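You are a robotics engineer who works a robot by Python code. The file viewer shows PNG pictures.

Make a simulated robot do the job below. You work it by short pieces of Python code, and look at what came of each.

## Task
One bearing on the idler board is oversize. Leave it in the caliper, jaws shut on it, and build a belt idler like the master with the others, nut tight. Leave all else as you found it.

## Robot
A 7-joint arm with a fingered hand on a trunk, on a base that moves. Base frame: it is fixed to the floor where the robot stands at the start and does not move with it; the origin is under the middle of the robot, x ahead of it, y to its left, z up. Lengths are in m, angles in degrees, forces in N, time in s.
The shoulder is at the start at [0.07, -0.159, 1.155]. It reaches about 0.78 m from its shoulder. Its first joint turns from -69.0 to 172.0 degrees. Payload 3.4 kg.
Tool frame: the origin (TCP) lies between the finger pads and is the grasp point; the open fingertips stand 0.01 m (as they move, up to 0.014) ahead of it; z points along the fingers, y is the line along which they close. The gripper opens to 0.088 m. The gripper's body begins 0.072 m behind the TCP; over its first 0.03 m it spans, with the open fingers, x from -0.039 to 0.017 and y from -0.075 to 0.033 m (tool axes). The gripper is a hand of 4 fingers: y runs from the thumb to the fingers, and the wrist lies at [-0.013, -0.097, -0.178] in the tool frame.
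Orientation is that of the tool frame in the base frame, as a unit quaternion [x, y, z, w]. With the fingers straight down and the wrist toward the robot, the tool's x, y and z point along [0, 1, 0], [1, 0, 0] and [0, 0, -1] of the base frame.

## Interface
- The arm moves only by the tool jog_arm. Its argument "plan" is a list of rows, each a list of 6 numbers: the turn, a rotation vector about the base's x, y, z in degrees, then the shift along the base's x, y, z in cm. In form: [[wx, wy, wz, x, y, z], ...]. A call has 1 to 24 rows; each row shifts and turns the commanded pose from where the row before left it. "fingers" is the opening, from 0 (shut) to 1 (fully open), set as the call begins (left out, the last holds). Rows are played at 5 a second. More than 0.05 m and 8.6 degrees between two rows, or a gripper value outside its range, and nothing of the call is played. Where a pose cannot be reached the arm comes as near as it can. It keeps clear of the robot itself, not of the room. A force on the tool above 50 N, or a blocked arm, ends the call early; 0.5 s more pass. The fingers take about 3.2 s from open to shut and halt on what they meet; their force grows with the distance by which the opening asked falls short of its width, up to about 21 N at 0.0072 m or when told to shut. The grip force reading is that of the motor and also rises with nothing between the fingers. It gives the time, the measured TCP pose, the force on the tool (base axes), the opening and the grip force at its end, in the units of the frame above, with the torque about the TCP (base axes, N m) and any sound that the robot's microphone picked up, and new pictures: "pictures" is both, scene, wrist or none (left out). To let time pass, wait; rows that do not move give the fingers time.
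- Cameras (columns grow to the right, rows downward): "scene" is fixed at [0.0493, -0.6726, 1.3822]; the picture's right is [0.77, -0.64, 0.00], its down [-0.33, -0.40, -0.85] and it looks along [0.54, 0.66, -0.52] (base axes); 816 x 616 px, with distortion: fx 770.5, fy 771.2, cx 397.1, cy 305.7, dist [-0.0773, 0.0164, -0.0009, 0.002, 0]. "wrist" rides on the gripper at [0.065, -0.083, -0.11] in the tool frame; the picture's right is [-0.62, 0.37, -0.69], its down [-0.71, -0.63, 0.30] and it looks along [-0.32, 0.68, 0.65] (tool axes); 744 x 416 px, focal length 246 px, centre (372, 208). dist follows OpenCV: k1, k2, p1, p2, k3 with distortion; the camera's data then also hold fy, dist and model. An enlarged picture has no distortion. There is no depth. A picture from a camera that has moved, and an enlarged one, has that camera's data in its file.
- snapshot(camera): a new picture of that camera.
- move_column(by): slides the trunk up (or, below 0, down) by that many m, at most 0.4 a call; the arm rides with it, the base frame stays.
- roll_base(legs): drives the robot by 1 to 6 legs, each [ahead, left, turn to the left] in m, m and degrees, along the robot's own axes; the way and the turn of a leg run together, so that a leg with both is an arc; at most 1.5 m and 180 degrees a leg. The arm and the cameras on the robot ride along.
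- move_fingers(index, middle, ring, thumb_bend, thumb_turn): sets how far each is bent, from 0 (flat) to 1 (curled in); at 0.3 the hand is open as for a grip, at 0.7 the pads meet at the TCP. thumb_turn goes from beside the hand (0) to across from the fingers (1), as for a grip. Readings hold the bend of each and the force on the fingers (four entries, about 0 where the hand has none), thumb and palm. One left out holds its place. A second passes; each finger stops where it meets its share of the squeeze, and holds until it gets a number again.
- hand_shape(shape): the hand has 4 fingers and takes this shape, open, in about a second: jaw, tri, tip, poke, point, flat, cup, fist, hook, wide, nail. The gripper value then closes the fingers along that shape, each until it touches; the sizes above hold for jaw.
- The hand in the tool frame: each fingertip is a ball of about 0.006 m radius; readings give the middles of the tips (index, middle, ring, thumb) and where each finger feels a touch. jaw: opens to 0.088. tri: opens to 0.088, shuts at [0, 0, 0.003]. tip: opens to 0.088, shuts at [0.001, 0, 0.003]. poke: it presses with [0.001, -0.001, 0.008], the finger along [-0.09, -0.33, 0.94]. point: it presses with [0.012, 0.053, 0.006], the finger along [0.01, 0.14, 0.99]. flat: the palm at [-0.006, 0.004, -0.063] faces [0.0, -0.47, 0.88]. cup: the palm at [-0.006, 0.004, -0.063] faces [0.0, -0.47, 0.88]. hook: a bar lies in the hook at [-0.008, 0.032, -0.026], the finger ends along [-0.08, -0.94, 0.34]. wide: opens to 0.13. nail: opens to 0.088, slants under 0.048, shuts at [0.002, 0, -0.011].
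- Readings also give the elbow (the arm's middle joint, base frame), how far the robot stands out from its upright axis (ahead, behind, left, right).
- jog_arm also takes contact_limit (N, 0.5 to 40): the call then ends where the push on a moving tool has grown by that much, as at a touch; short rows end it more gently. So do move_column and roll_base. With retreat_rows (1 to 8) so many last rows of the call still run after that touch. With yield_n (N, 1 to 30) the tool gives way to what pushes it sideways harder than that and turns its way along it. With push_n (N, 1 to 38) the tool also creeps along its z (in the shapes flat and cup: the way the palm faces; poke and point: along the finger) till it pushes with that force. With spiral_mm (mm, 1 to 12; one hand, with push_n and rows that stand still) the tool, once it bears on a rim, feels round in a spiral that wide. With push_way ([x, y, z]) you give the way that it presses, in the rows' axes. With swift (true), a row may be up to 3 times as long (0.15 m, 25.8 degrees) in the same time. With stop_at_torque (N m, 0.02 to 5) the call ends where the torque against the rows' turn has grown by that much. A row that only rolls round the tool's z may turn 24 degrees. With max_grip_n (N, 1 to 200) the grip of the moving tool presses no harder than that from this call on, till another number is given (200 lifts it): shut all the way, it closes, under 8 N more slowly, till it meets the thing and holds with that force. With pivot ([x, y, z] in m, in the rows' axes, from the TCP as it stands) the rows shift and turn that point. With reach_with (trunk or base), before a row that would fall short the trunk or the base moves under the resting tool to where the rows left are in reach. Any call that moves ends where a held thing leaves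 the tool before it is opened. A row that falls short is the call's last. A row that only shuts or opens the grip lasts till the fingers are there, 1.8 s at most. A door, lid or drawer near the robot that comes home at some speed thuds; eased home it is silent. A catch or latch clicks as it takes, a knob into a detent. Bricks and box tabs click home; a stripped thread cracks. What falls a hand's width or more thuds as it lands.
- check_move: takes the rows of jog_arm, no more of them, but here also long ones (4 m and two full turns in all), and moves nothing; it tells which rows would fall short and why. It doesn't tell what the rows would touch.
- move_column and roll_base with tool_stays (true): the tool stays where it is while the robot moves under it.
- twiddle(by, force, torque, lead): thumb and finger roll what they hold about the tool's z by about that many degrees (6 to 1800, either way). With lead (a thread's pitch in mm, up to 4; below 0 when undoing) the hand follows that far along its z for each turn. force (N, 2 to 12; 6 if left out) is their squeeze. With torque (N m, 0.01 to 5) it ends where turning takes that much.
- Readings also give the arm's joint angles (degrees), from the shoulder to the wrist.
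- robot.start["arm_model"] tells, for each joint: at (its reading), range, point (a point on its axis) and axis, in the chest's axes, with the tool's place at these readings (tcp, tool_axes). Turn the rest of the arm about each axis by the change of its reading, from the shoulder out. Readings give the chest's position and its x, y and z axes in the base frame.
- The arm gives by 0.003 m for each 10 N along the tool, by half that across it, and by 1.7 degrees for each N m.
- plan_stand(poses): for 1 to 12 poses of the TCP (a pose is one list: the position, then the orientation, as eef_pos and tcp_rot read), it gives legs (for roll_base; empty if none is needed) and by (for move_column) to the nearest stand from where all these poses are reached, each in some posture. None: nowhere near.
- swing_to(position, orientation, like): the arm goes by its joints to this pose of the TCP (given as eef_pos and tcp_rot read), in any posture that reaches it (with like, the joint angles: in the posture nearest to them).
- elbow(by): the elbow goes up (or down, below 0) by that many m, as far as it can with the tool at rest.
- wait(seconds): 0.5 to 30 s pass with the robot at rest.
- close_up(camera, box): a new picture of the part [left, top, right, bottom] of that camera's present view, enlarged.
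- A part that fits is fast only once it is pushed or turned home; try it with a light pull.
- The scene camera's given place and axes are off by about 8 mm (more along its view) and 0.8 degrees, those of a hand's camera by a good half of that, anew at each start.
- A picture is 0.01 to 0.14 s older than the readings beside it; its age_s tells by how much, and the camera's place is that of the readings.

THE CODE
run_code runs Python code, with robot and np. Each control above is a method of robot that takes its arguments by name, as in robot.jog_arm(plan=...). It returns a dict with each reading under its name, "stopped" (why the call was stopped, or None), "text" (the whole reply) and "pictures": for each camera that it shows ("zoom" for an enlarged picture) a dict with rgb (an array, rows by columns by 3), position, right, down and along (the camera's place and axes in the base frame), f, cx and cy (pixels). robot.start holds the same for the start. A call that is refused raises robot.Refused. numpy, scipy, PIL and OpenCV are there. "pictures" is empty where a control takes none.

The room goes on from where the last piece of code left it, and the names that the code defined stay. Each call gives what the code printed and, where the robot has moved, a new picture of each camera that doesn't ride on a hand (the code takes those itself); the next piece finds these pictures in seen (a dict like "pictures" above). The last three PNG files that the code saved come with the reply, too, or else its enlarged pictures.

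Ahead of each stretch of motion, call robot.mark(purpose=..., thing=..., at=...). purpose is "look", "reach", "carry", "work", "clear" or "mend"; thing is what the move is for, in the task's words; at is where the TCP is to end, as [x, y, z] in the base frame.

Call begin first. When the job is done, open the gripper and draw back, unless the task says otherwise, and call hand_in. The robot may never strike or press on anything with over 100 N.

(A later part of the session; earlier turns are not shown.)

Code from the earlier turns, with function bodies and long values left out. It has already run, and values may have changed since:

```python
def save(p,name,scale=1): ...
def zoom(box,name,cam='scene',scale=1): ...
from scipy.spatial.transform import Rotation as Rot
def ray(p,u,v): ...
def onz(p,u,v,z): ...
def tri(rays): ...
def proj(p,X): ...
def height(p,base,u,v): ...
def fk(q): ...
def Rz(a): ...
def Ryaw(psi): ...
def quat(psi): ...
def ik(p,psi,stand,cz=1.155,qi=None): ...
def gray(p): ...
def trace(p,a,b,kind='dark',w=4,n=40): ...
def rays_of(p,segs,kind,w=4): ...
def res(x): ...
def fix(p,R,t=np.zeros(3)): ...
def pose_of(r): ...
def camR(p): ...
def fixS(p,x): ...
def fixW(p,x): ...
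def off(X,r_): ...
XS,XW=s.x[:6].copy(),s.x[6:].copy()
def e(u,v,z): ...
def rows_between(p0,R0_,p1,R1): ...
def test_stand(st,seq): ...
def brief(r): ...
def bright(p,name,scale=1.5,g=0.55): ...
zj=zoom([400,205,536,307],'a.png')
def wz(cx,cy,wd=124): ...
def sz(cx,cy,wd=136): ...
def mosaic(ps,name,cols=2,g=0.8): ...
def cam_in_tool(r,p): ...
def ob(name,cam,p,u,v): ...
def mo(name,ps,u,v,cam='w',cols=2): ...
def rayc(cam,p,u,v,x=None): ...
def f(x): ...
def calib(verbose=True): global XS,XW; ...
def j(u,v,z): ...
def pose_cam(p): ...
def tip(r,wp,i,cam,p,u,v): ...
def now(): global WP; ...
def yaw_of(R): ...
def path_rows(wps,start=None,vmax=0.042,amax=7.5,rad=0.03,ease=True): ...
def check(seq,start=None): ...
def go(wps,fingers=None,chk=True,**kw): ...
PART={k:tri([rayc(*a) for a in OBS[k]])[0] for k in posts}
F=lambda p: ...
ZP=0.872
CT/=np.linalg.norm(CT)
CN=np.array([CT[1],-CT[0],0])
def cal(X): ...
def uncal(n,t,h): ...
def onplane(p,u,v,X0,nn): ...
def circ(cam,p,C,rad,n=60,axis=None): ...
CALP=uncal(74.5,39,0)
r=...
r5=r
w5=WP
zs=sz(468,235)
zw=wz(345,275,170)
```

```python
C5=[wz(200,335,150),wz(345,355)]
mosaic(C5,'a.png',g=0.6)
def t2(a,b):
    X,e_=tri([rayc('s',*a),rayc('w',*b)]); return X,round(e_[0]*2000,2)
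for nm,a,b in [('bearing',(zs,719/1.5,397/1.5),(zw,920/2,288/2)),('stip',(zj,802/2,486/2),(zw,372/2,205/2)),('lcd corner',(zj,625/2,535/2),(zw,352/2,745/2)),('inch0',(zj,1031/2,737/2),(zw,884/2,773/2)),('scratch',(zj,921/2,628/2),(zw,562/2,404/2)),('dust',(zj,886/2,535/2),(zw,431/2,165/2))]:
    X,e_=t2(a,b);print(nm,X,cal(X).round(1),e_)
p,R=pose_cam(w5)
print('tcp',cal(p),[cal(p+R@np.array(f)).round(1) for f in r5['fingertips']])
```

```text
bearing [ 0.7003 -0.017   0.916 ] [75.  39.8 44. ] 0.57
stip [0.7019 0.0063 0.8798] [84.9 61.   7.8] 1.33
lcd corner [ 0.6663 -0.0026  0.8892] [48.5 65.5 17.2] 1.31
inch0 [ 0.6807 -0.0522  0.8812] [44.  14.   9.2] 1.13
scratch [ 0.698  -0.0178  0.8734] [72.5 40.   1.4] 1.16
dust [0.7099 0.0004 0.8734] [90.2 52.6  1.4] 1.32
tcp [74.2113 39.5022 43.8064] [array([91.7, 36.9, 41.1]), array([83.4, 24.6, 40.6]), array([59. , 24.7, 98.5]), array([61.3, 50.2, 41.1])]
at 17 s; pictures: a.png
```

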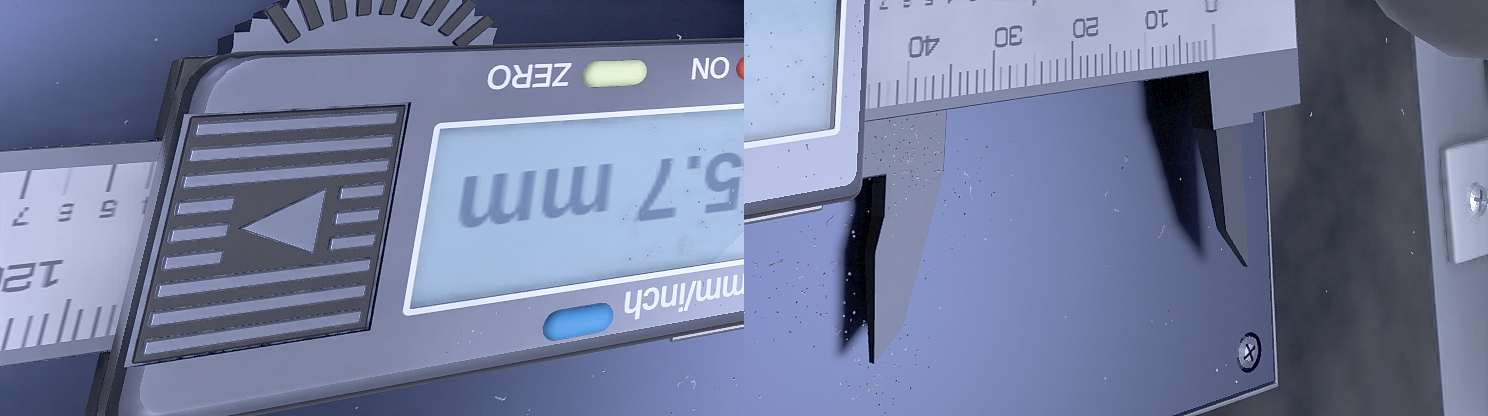

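```python
X=uncal(71.2,39.7,10.6)
r=go([(uncal(71.2,39.7,26),-14),(X,-14)],vmax=0.006,rad=0.005,contact_limit=3); print(r['text'])
p,R=now();print(cal(p))
zs=sz(468,235); bright(zs,'a.png',1.5,0.7); zw=wz(345,275,170); bright(zw,'b.png',2,0.6)
```

```text
stopped: None
  clock 18.7
  eef_pos [0.6965, -0.0194, 0.882]
  tcp_rot [0.788, 0.615, -0.001, 0.0]
  wrist_force [0.0, 0.0, 0.7]
  moment [-0.01, -0.05, -0.01]
  finger_gap 0.0194
  grasp_force 10.1
  finger forces [5.1, 4.4, 0.0, 0.0, 9.9, 0.0]
  fingertips [[0.008, 0.0158, 0.0027], [-0.0068, 0.0161, 0.0033], [-0.0211, -0.0038, -0.0546], [0.0013, -0.0167, 0.0027]]
  joint angles [126.2, 53.9, -59.4, 68.5, -93.7, 30.6, 99.1]
  robot x, y, heading [0.0435, 0.3591, 40.2]
  chest position [0.0423, 0.3583, 1.156]
8 rows; cam-derived [ 0.6965 -0.0195  0.8823] yaw -14.12 z axis [-0.0017 -0.0029 -1.    ] err mm [-0.4 -1.  -0.3]
clock: 18.7
eef_pos: [0.6965, -0.0194, 0.882]
tcp_rot: [0.788, 0.615, -0.001, 0.0]
wrist_force: [0.0, 0.0, 0.7]
moment: [-0.01, -0.05, -0.01]
finger_gap: 0.0194
grasp_force: 10.1
shape: tri
bend: [0.61, 0.61, 1.0, 0.61, 1.0]
finger forces: [5.1, 4.4, 0.0, 0.0, 9.9, 0.0]
fingertips: [[0.008, 0.0158, 0.0027], [-0.0068, 0.0161, 0.0033], [-0.0211, -0.0038, -0.0546], [0.0013, -0.0167, 0.0027]]
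touch: [[0.0059, 0.0119, 0.0033], [-0.0056, 0.0114, 0.0033], -, [0.0008, -0.0134, 0.0025]]
joint angles: [126.2, 53.9, -59.4, 68.5, -93.7, 30.6, 99.1]
elbow: [0.448, 0.1801, 1.2297]
joints allow a turn about the tool's z of: [40.0, -40.0]
trunk travel left (down, up): [-0.778, 0.062]
robot x, y, heading: [0.0435, 0.3591, 40.2]
stands out: [0.294, 0.247, 0.26, 0.76]
chest position: [0.0423, 0.3583, 1.156]
chest axes: [[0.7652, 0.6438, -0.0001], [-0.6438, 0.7652, 0.0022], [0.0015, -0.0016, 1.0]]
[70.4849 38.8505 10.3298]
at 19 s; pictures: scene, a.png, b.png
```

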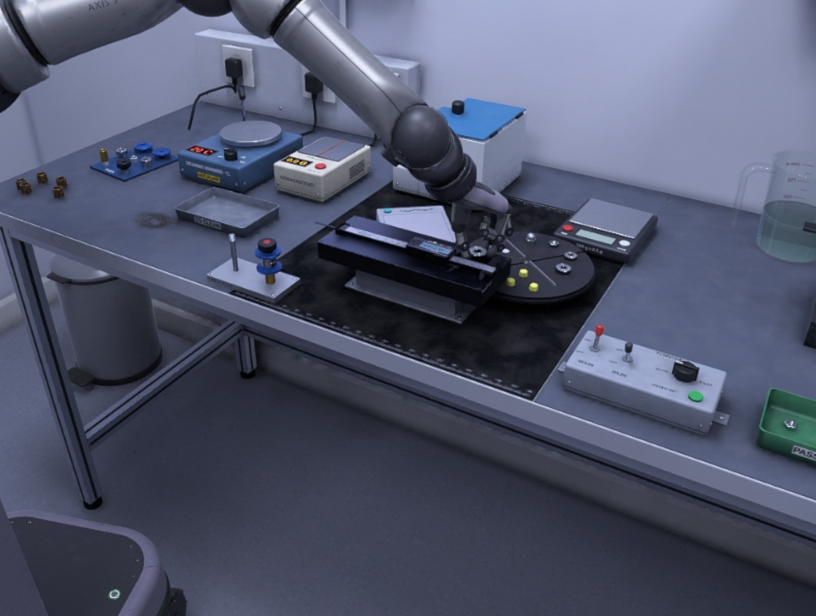

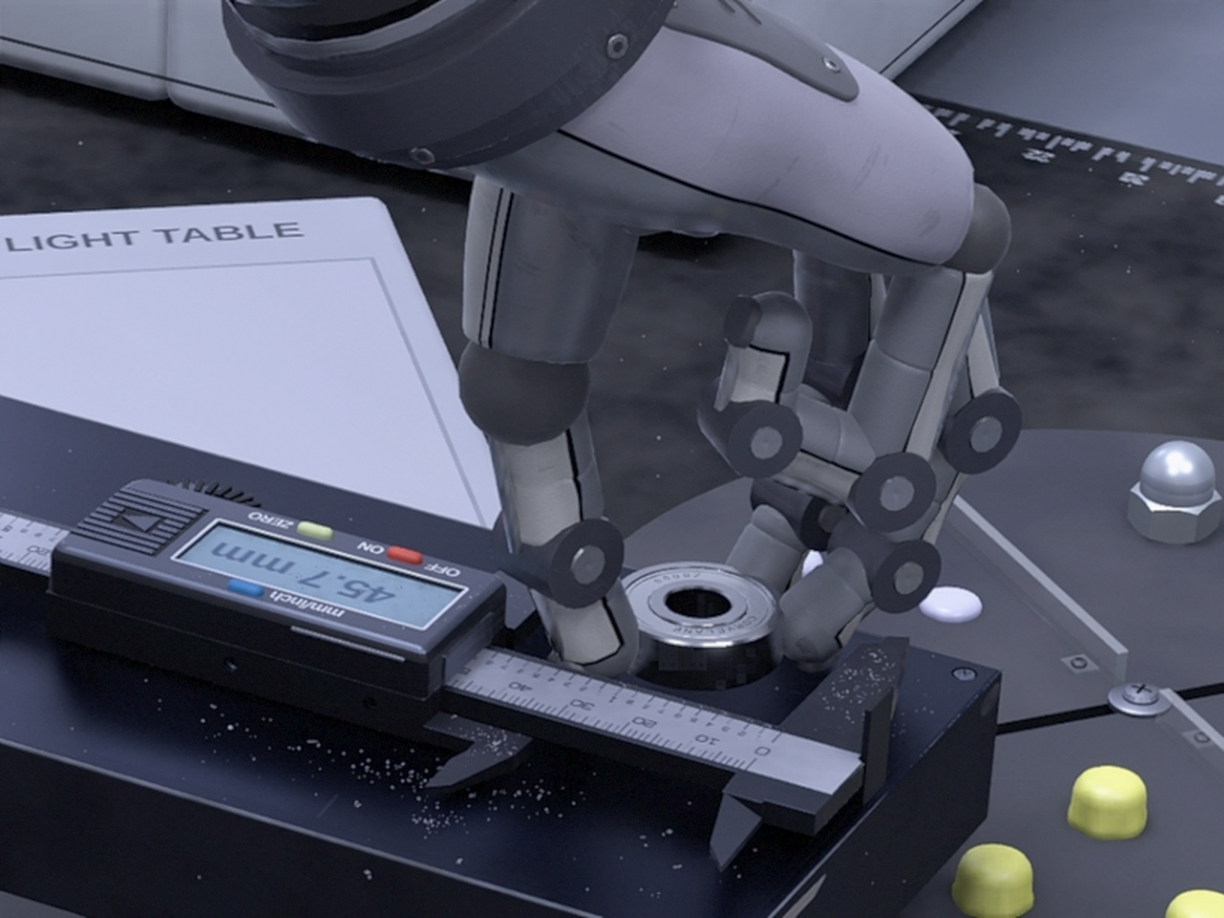

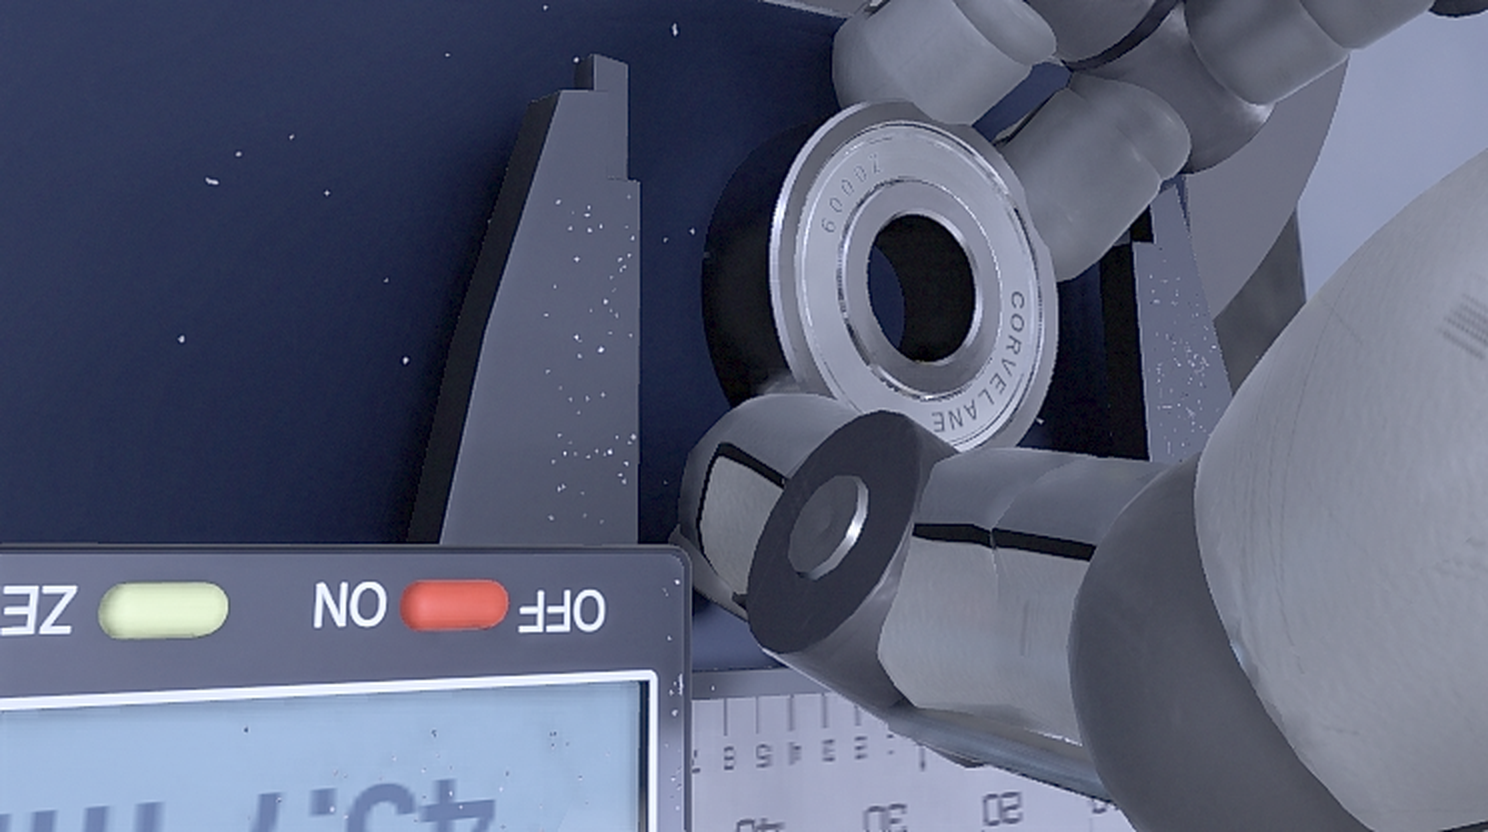

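```python
for nm,u,v,h in [('rear far top',200,62,17),('rear near top',112,405,17),('rear low far',176,59,10),('wheel',375,0,9),('beam far',5,152,9.2),('beam near',5,352,9.2),('beam/slider',160,140,9.2)]:
    print(nm,cal(onz(fixW(C5[0],XW),u,v,ZP+h/1000)).round(1))
robot.mark(purpose='clear',thing='oversize bearing',at=uncal(70.5,39,38).tolist())
r=robot.jog_arm(plan=[[0]*6],fingers=0.32); brief(r)
zs=sz(468,235); bright(zs,'a.png',1.5,0.7)
```

```text
rear far top [ 54.5 124.4  17. ]
rear near top [ 31.  124.6  17. ]
rear low far [ 55.  125.3  10. ]
wheel [ 59.8 111.7   9. ]
beam far [ 48.6 134.2   9.2]
beam near [ 34.7 131.    9.2]
beam/slider [ 48.8 124.9   9.2]
stopped: None
  clock 19.7
  eef_pos [0.6961, -0.0195, 0.8819]
  tcp_rot [0.788, 0.615, -0.001, 0.0]
  wrist_force [0.3, 0.6, 0.2]
  moment [-0.01, 0.0, 0.02]
  finger_gap 0.028
  grasp_force 0.0
  finger forces [0.3, 0.5, 0.1, 0.1, 0.1, 0.0]
  fingertips [[0.0081, 0.0197, 0.0031], [-0.0071, 0.019, 0.0025], [-0.0211, -0.0038, -0.0546], [0.0009, -0.0213, 0.0014]]
  joint angles [126.3, 53.9, -59.4, 68.5, -93.7, 30.6, 99.0]
  robot x, y, heading [0.0435, 0.3591, 40.2]
  chest position [0.0421, 0.3583, 1.156]
at 20 s; pictures: scene, a.png
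```

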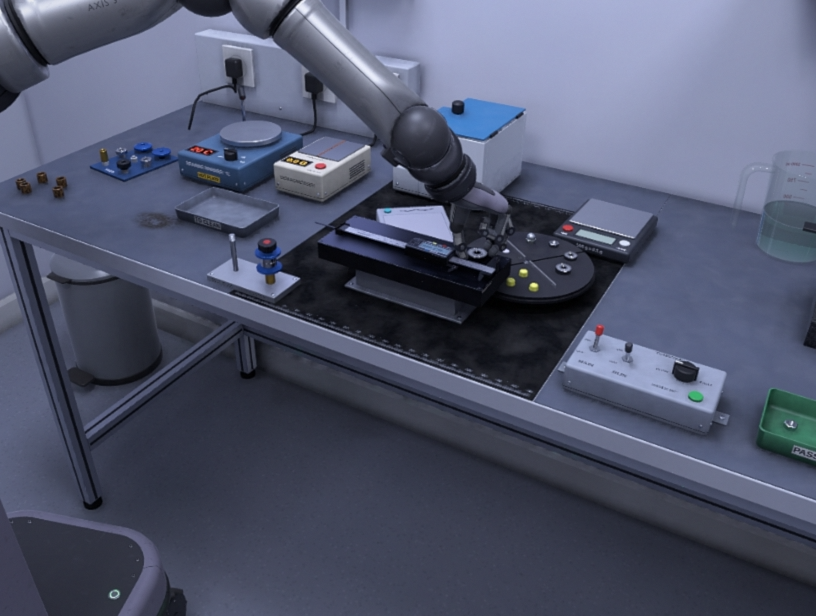

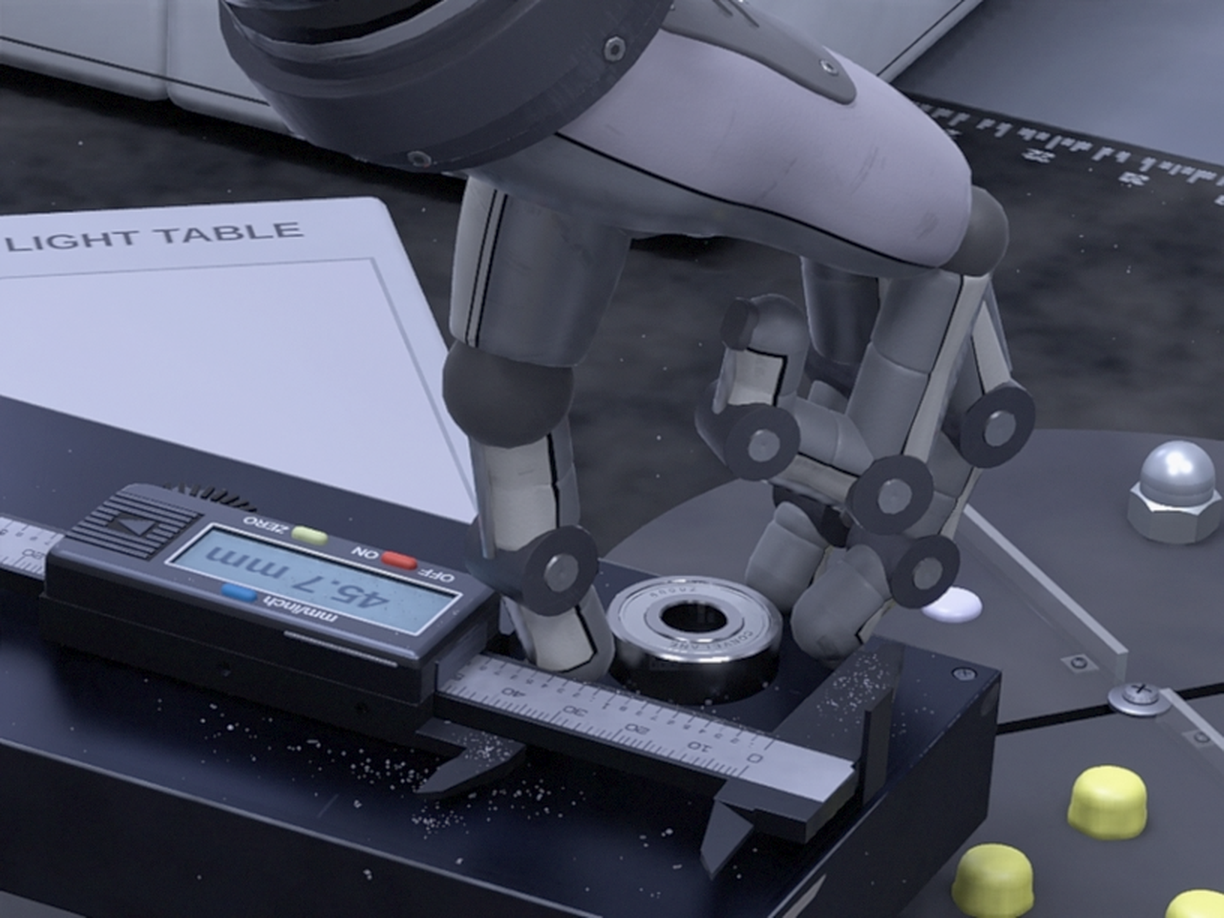

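```python
p,R=now();c=cal(p)
robot.mark(purpose='reach',thing='caliper slider',at=uncal(34,157,18.8).tolist())
r=go([(uncal(c[0]+0.4,c[1]-0.2,44),-14),(uncal(34,158,44),-14),(uncal(34,157,18.8),-14)],vmax=0.022,rad=[0.012,0.014]); r6=r; w6=WP
p,R=now();print(cal(p),[cal(p+R@np.array(f)).round(1) for f in r['fingertips']])
zs=sz(440,240,170); bright(zs,'a.png',2,0.6); save(w6,'w.png',2); zw=wz(400,230,170); bright(zw,'b.png',2,0.6)
```

```text
stopped: None
  clock 22.2
  eef_pos [0.6209, 0.0798, 0.8885]
  tcp_rot [0.788, 0.615, 0.003, -0.004]
  wrist_force [-0.1, 0.4, -0.2]
  moment [-0.01, -0.02, -0.01]
  finger_gap 0.029
  grasp_force 0.0
  finger forces [0.1, 0.1, 0.1, 0.1, 0.0, 0.1]
  fingertips [[0.0081, 0.0197, 0.0031], [-0.0072, 0.0197, 0.0034], [-0.0215, -0.0057, -0.0473], [0.0009, -0.0213, 0.0014]]
  joint angles [137.1, 35.4, -61.7, 106.1, -59.9, 29.9, 62.9]
  robot x, y, heading [0.0435, 0.359, 40.2]
  chest position [0.0421, 0.3586, 1.1552]
10 rows; cam-derived [0.6199 0.0791 0.8899] yaw -14.09 z axis [-0.0017  0.0081 -1.    ] err mm [-0.1  1.5 -0.9]
[ 34.4893 158.4192  17.9172] [array([ 55.3, 153.7,  14.8]), array([ 46.5, 141.2,  14.4]), array([ 17.4, 143.7,  65.1]), array([ 17.6, 171.4,  16.6])]
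at 22 s; pictures: scene, a.png, w.png, b.png
```

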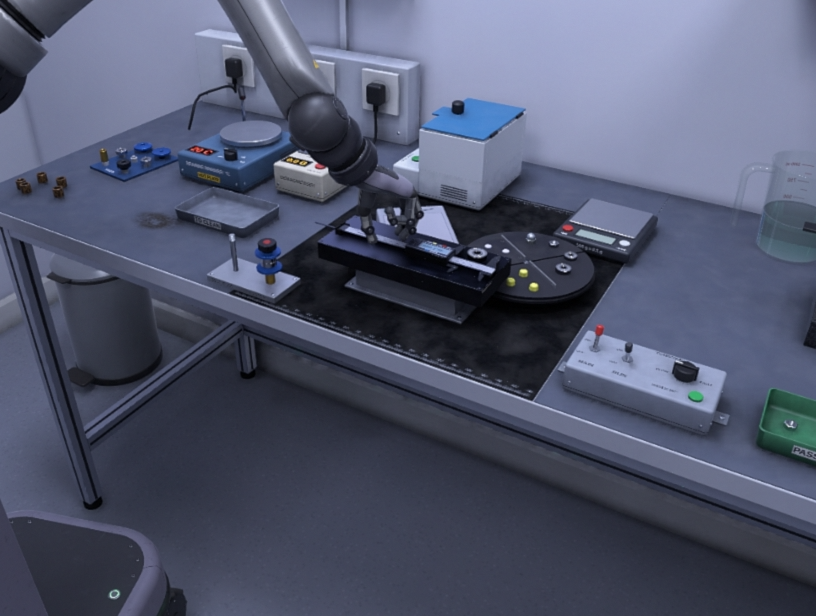

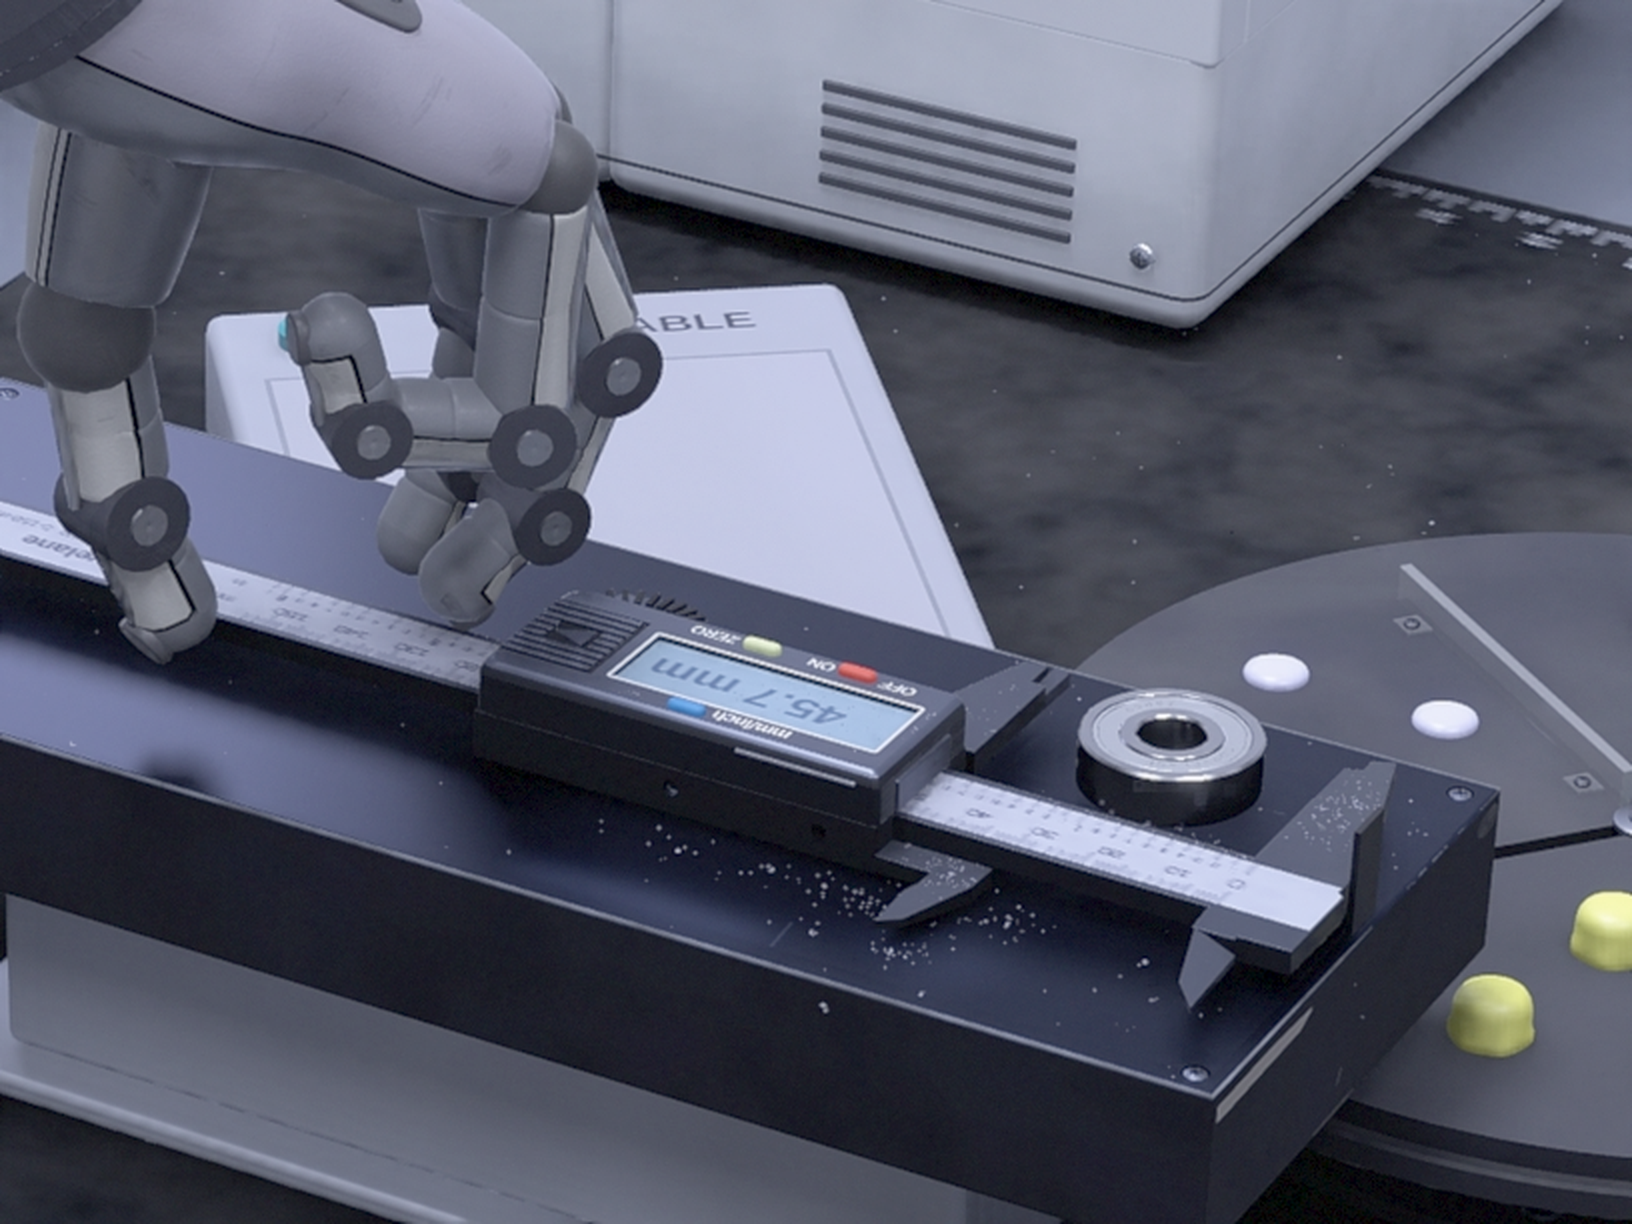

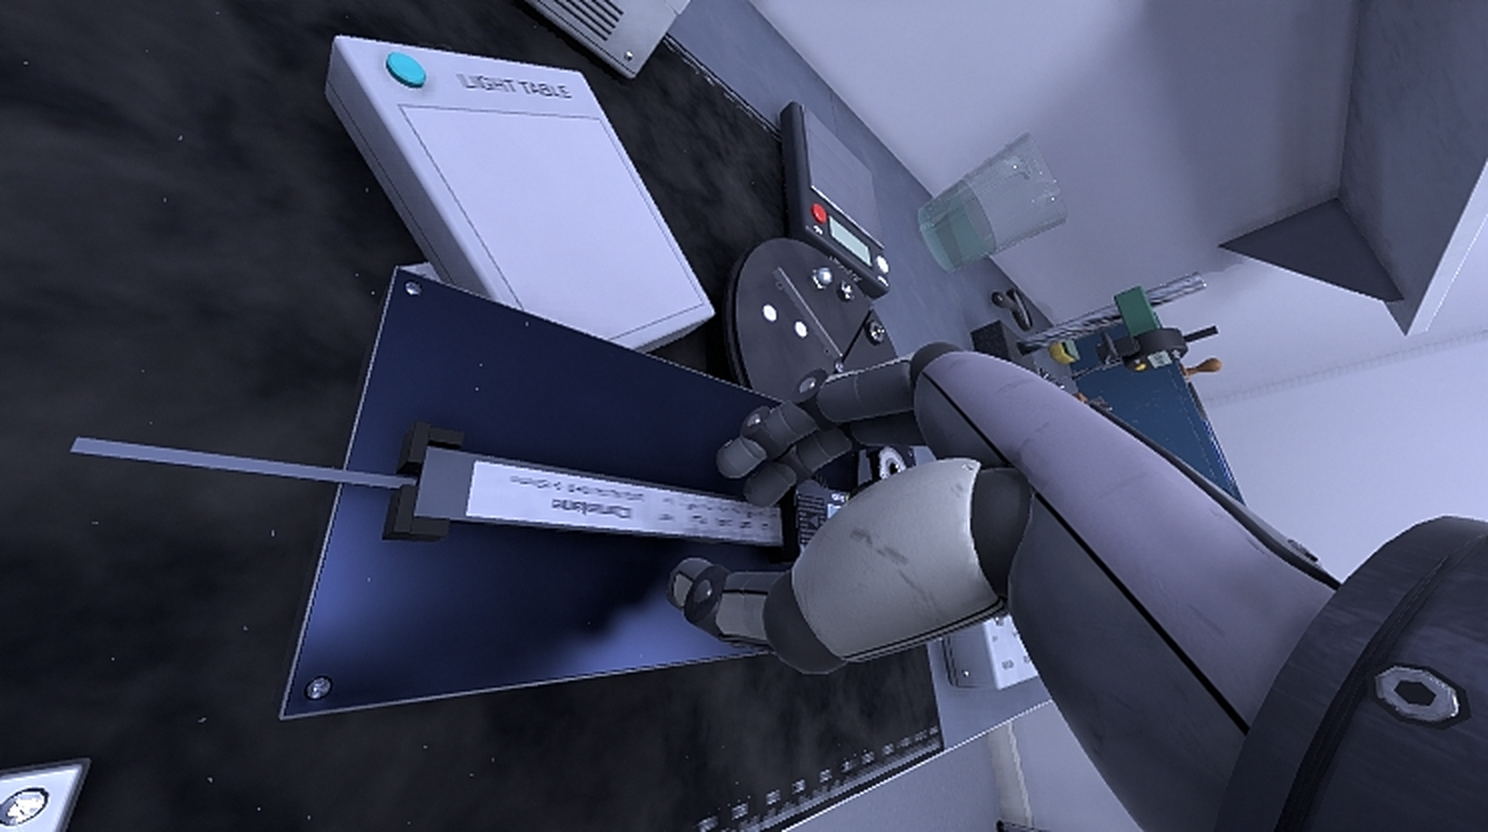

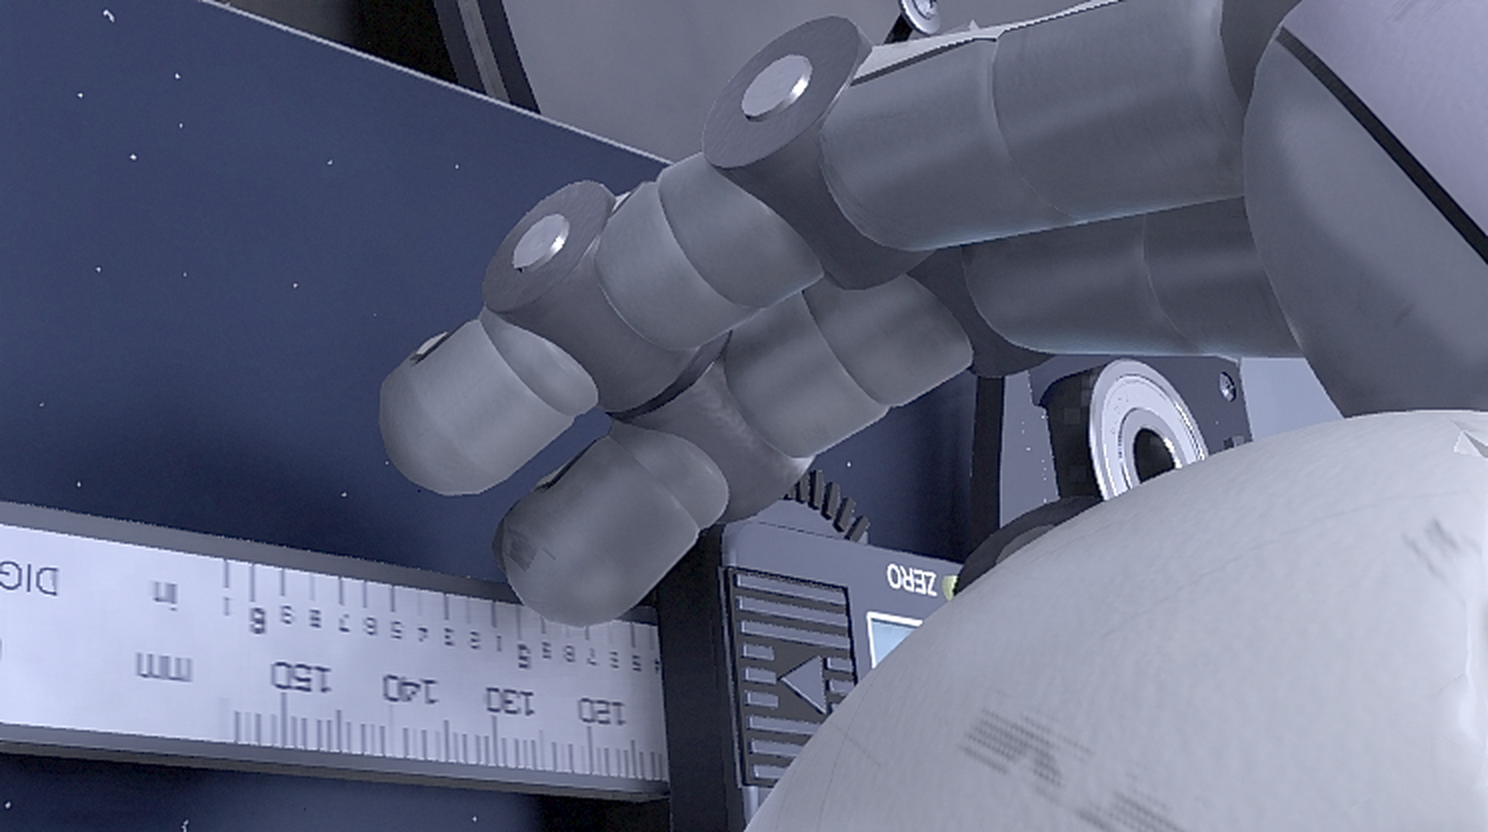

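```python
robot.mark(purpose='work',thing='caliper slider',at=uncal(34,124.5,18).tolist())
steps=[4,4,4,4,4,4,3,3,2,2]
r=robot.jog_arm(plan=[[0,0,0]+[float(v) for v in (-CT*s_/10-CN*0.05*(i==0))] for i,s_ in enumerate(steps)],contact_limit=7); print(r['text'])
p,R=now();print(cal(p),[cal(p+R@np.array(f)).round(1) for f in r['fingertips']])
zs=sz(455,245,136); bright(zs,'a.png',2,0.6); zw=wz(400,230,170); bright(zw,'b.png',2,0.6)
```

```text
clock: 24.8
eef_pos: [0.6329, 0.0493, 0.8917]
tcp_rot: [0.787, 0.617, 0.004, -0.004]
wrist_force: [-2.5, 6.9, 0.7]
moment: [0.02, -0.01, 0.1]
finger_gap: 0.0279
grasp_force: 0.1
shape: tri
bend: [0.57, 0.6, 0.95, 0.57, 1.0]
finger forces: [0.1, 6.5, 0.0, 0.0, 0.0, 0.0]
fingertips: [[0.0081, 0.0197, 0.0031], [-0.0072, 0.0174, 0.0027], [-0.0215, -0.0057, -0.0473], [0.0009, -0.0213, 0.0014]]
touch: [-, [-0.0111, 0.0226, 0.0034], -, -]
joint angles: [138.5, 40.7, -63.8, 98.8, -68.8, 29.2, 68.9]
elbow: [0.4324, 0.2205, 1.2923]
joints allow a turn about the tool's z of: [150.0, -110.0]
trunk travel left (down, up): [-0.778, 0.062]
robot x, y, heading: [0.0435, 0.3591, 40.2]
stands out: [0.291, 0.247, 0.26, 0.667]
chest position: [0.0406, 0.3601, 1.155]
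chest axes: [[0.765, 0.644, -0.0005], [-0.644, 0.765, 0.0004], [0.0007, 0.0, 1.0]]
[ 34.9148 125.827   19.4214] [array([ 55.7, 121.2,  16.4]), array([ 45.1, 110. ,  16.6]), array([ 17.7, 111.1,  66.5]), array([ 18. , 138.8,  18. ])]
at 25 s; pictures: scene, a.png, b.png
```

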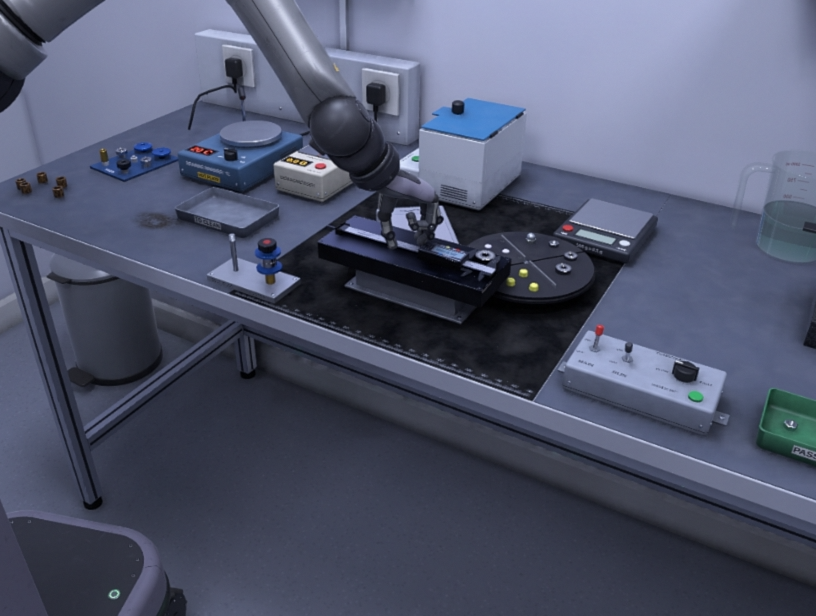

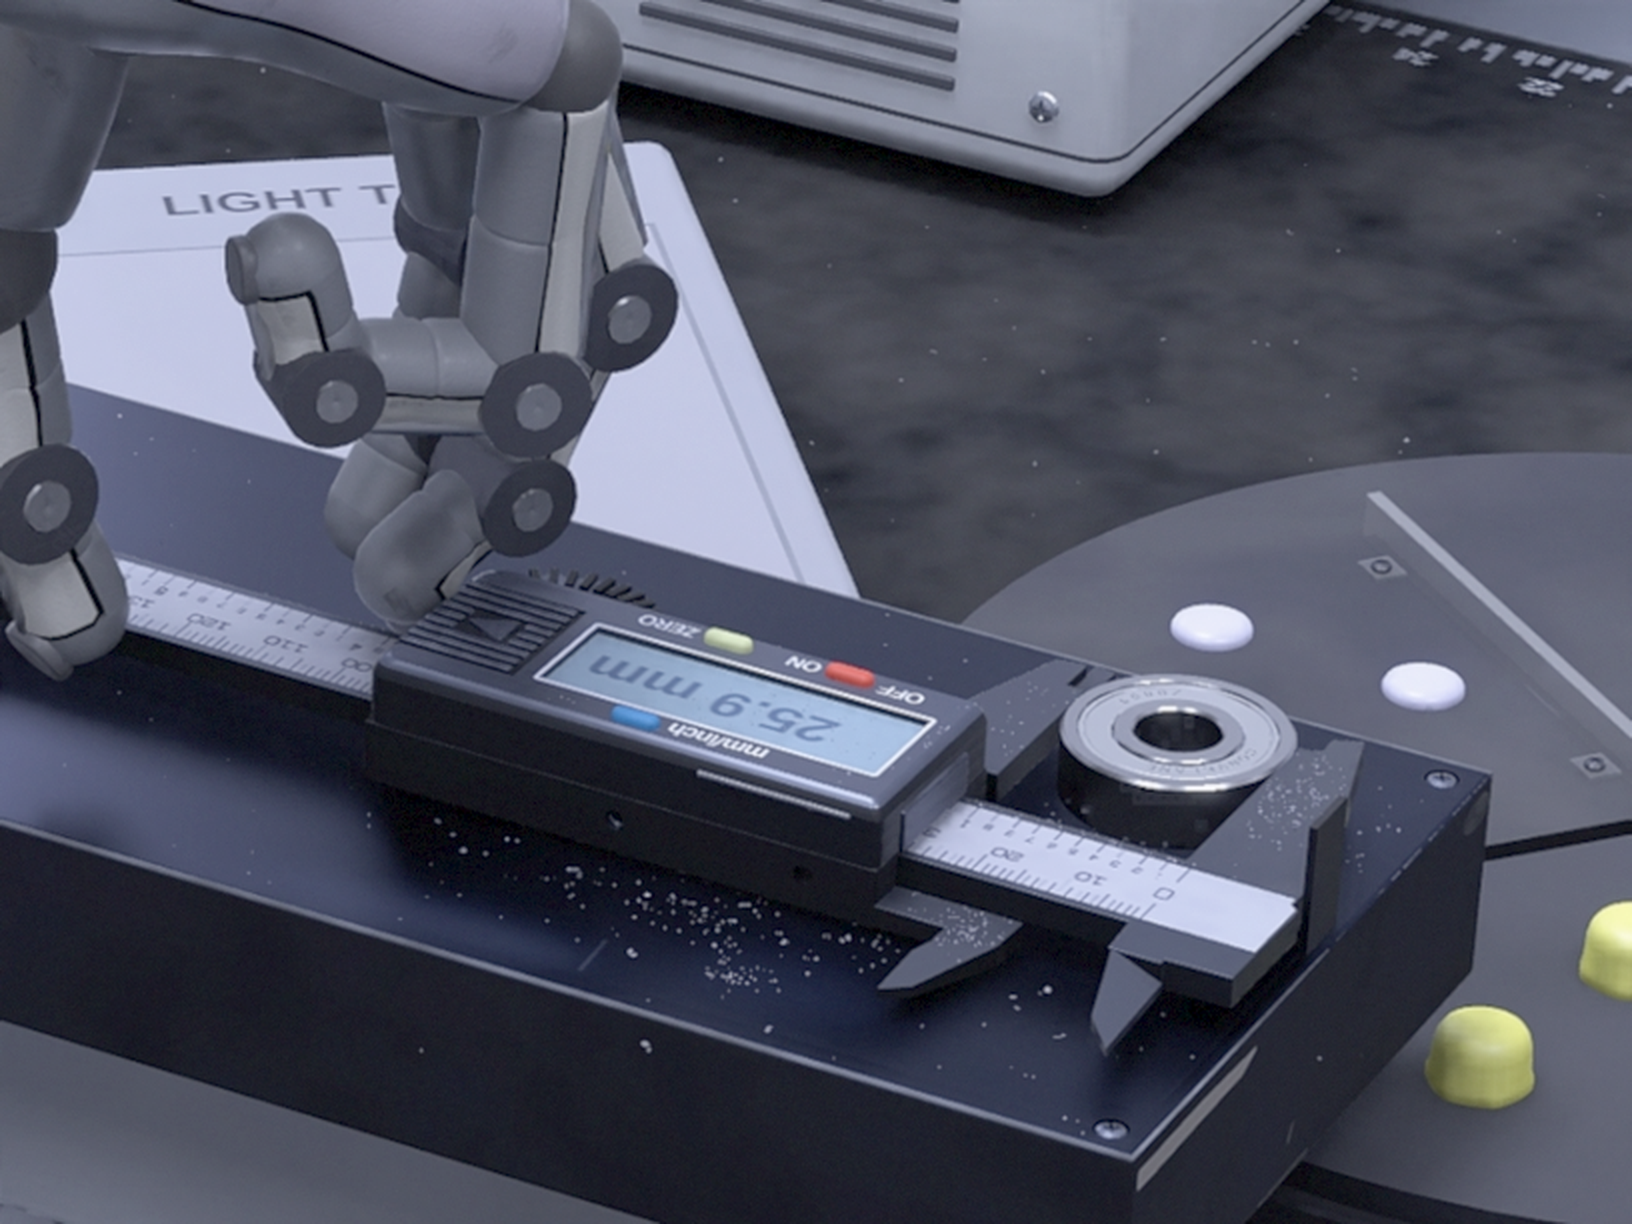

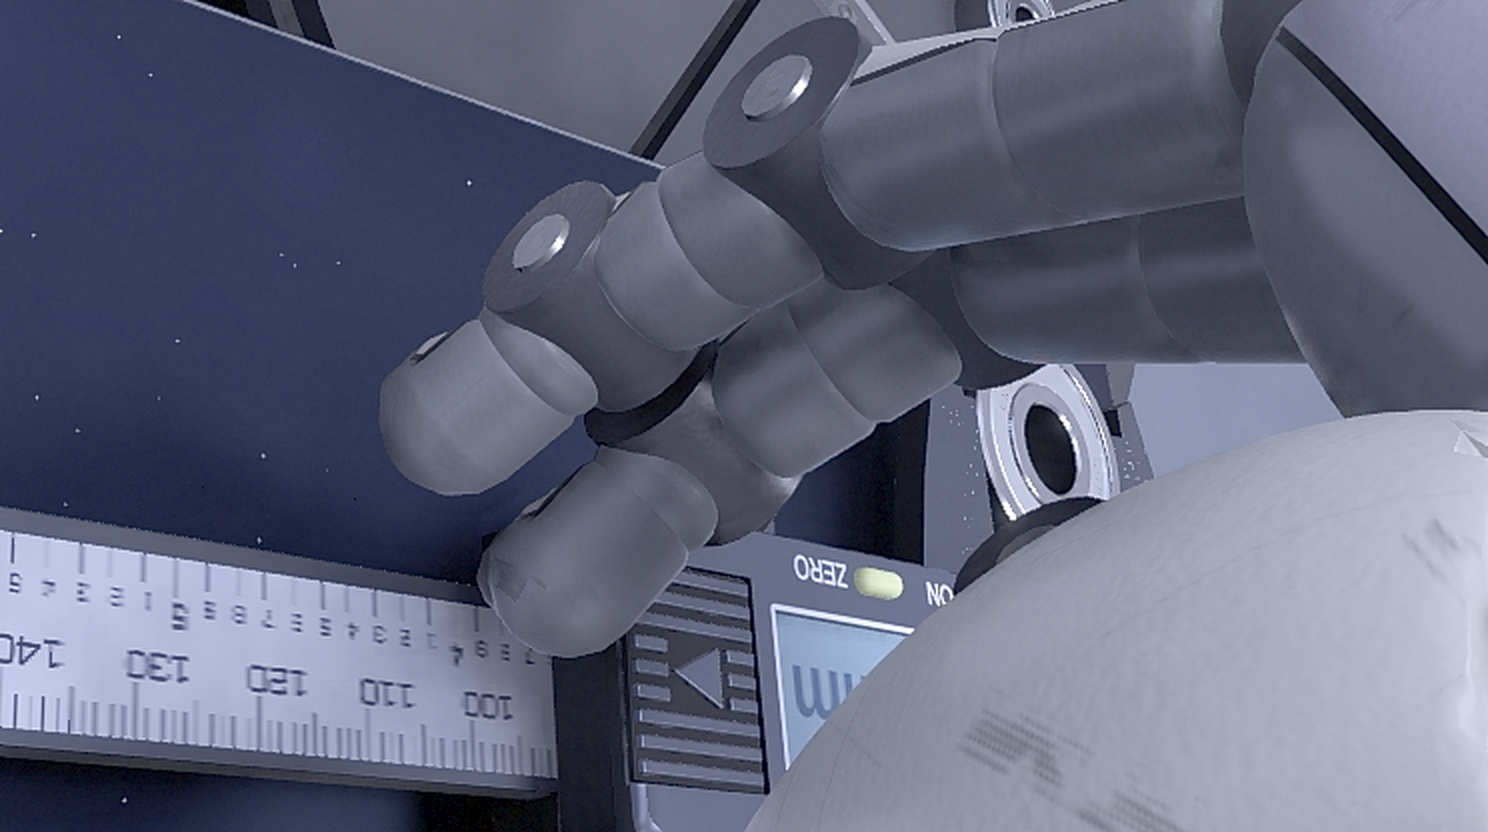

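```python
robot.mark(purpose='clear',thing='caliper slider',at=[0.615,0.115,0.945])
r=go([(uncal(34.9,140,23),-14),([0.615,0.115,0.945],-5)],vmax=0.025,rad=0.006)
zs=sz(455,245,136); bright(zs,'a.png',1.5,0.6)
robot.mark(purpose='reach',thing='spacer',at=[0.471,0.766,0.831])
r=robot.roll_base(legs=[[0.02,0.18,0]]); brief(r); r7=r
print(now()); w7=WP; save(w7,'w.png',2)
```

```text
stopped: None
  clock 26.5
  eef_pos [0.6149, 0.1124, 0.9437]
  tcp_rot [0.737, 0.676, 0.0, 0.002]
  wrist_force [-1.7, -1.0, 0.3]
  moment [0.02, 0.0, -0.02]
  finger_gap 0.0294
  grasp_force 0.1
  finger forces [0.1, 0.0, 0.1, 0.0, 0.0, 0.0]
  fingertips [[0.0081, 0.0197, 0.0031], [-0.0079, 0.0208, 0.0043], [-0.0215, -0.0057, -0.0473], [0.0004, -0.0214, 0.0027]]
  joint angles [144.7, 26.0, -65.6, 112.5, -72.1, 31.9, 66.4]
  robot x, y, heading [0.0435, 0.3591, 40.2]
  chest position [0.0404, 0.3584, 1.1554]
6 rows; cam-derived [0.6144 0.113  0.9442] yaw -5.01 z axis [ 0.0015 -0.0064 -1.    ] err mm [-0.6 -2.  -0.8]
stopped: None
  clock 28.4
  eef_pos [0.5148, 0.2641, 0.9444]
  tcp_rot [0.736, 0.677, -0.001, 0.002]
  wrist_force [-0.2, -1.7, 0.6]
  moment [-0.01, -0.03, -0.03]
  finger_gap 0.0294
  grasp_force 0.0
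  finger forces [0.0, 0.0, 0.1, 0.0, 0.1, 0.0]
  fingertips [[0.0081, 0.0197, 0.0031], [-0.0079, 0.0208, 0.0043], [-0.0215, -0.0057, -0.0473], [0.0004, -0.0214, 0.0027]]
  joint angles [144.7, 26.0, -65.7, 112.6, -72.1, 32.0, 66.3]
  robot x, y, heading [-0.0597, 0.5085, 40.2]
  chest position [-0.0599, 0.5092, 1.1554]
(array([0.5141, 0.2639, 0.946 ]), array([[ 0.085 ,  0.9964,  0.0037],
       [ 0.9964, -0.085 , -0.0055],
       [-0.0052,  0.0041, -1.    ]]))
at 28 s; pictures: scene, a.png, w.png
```

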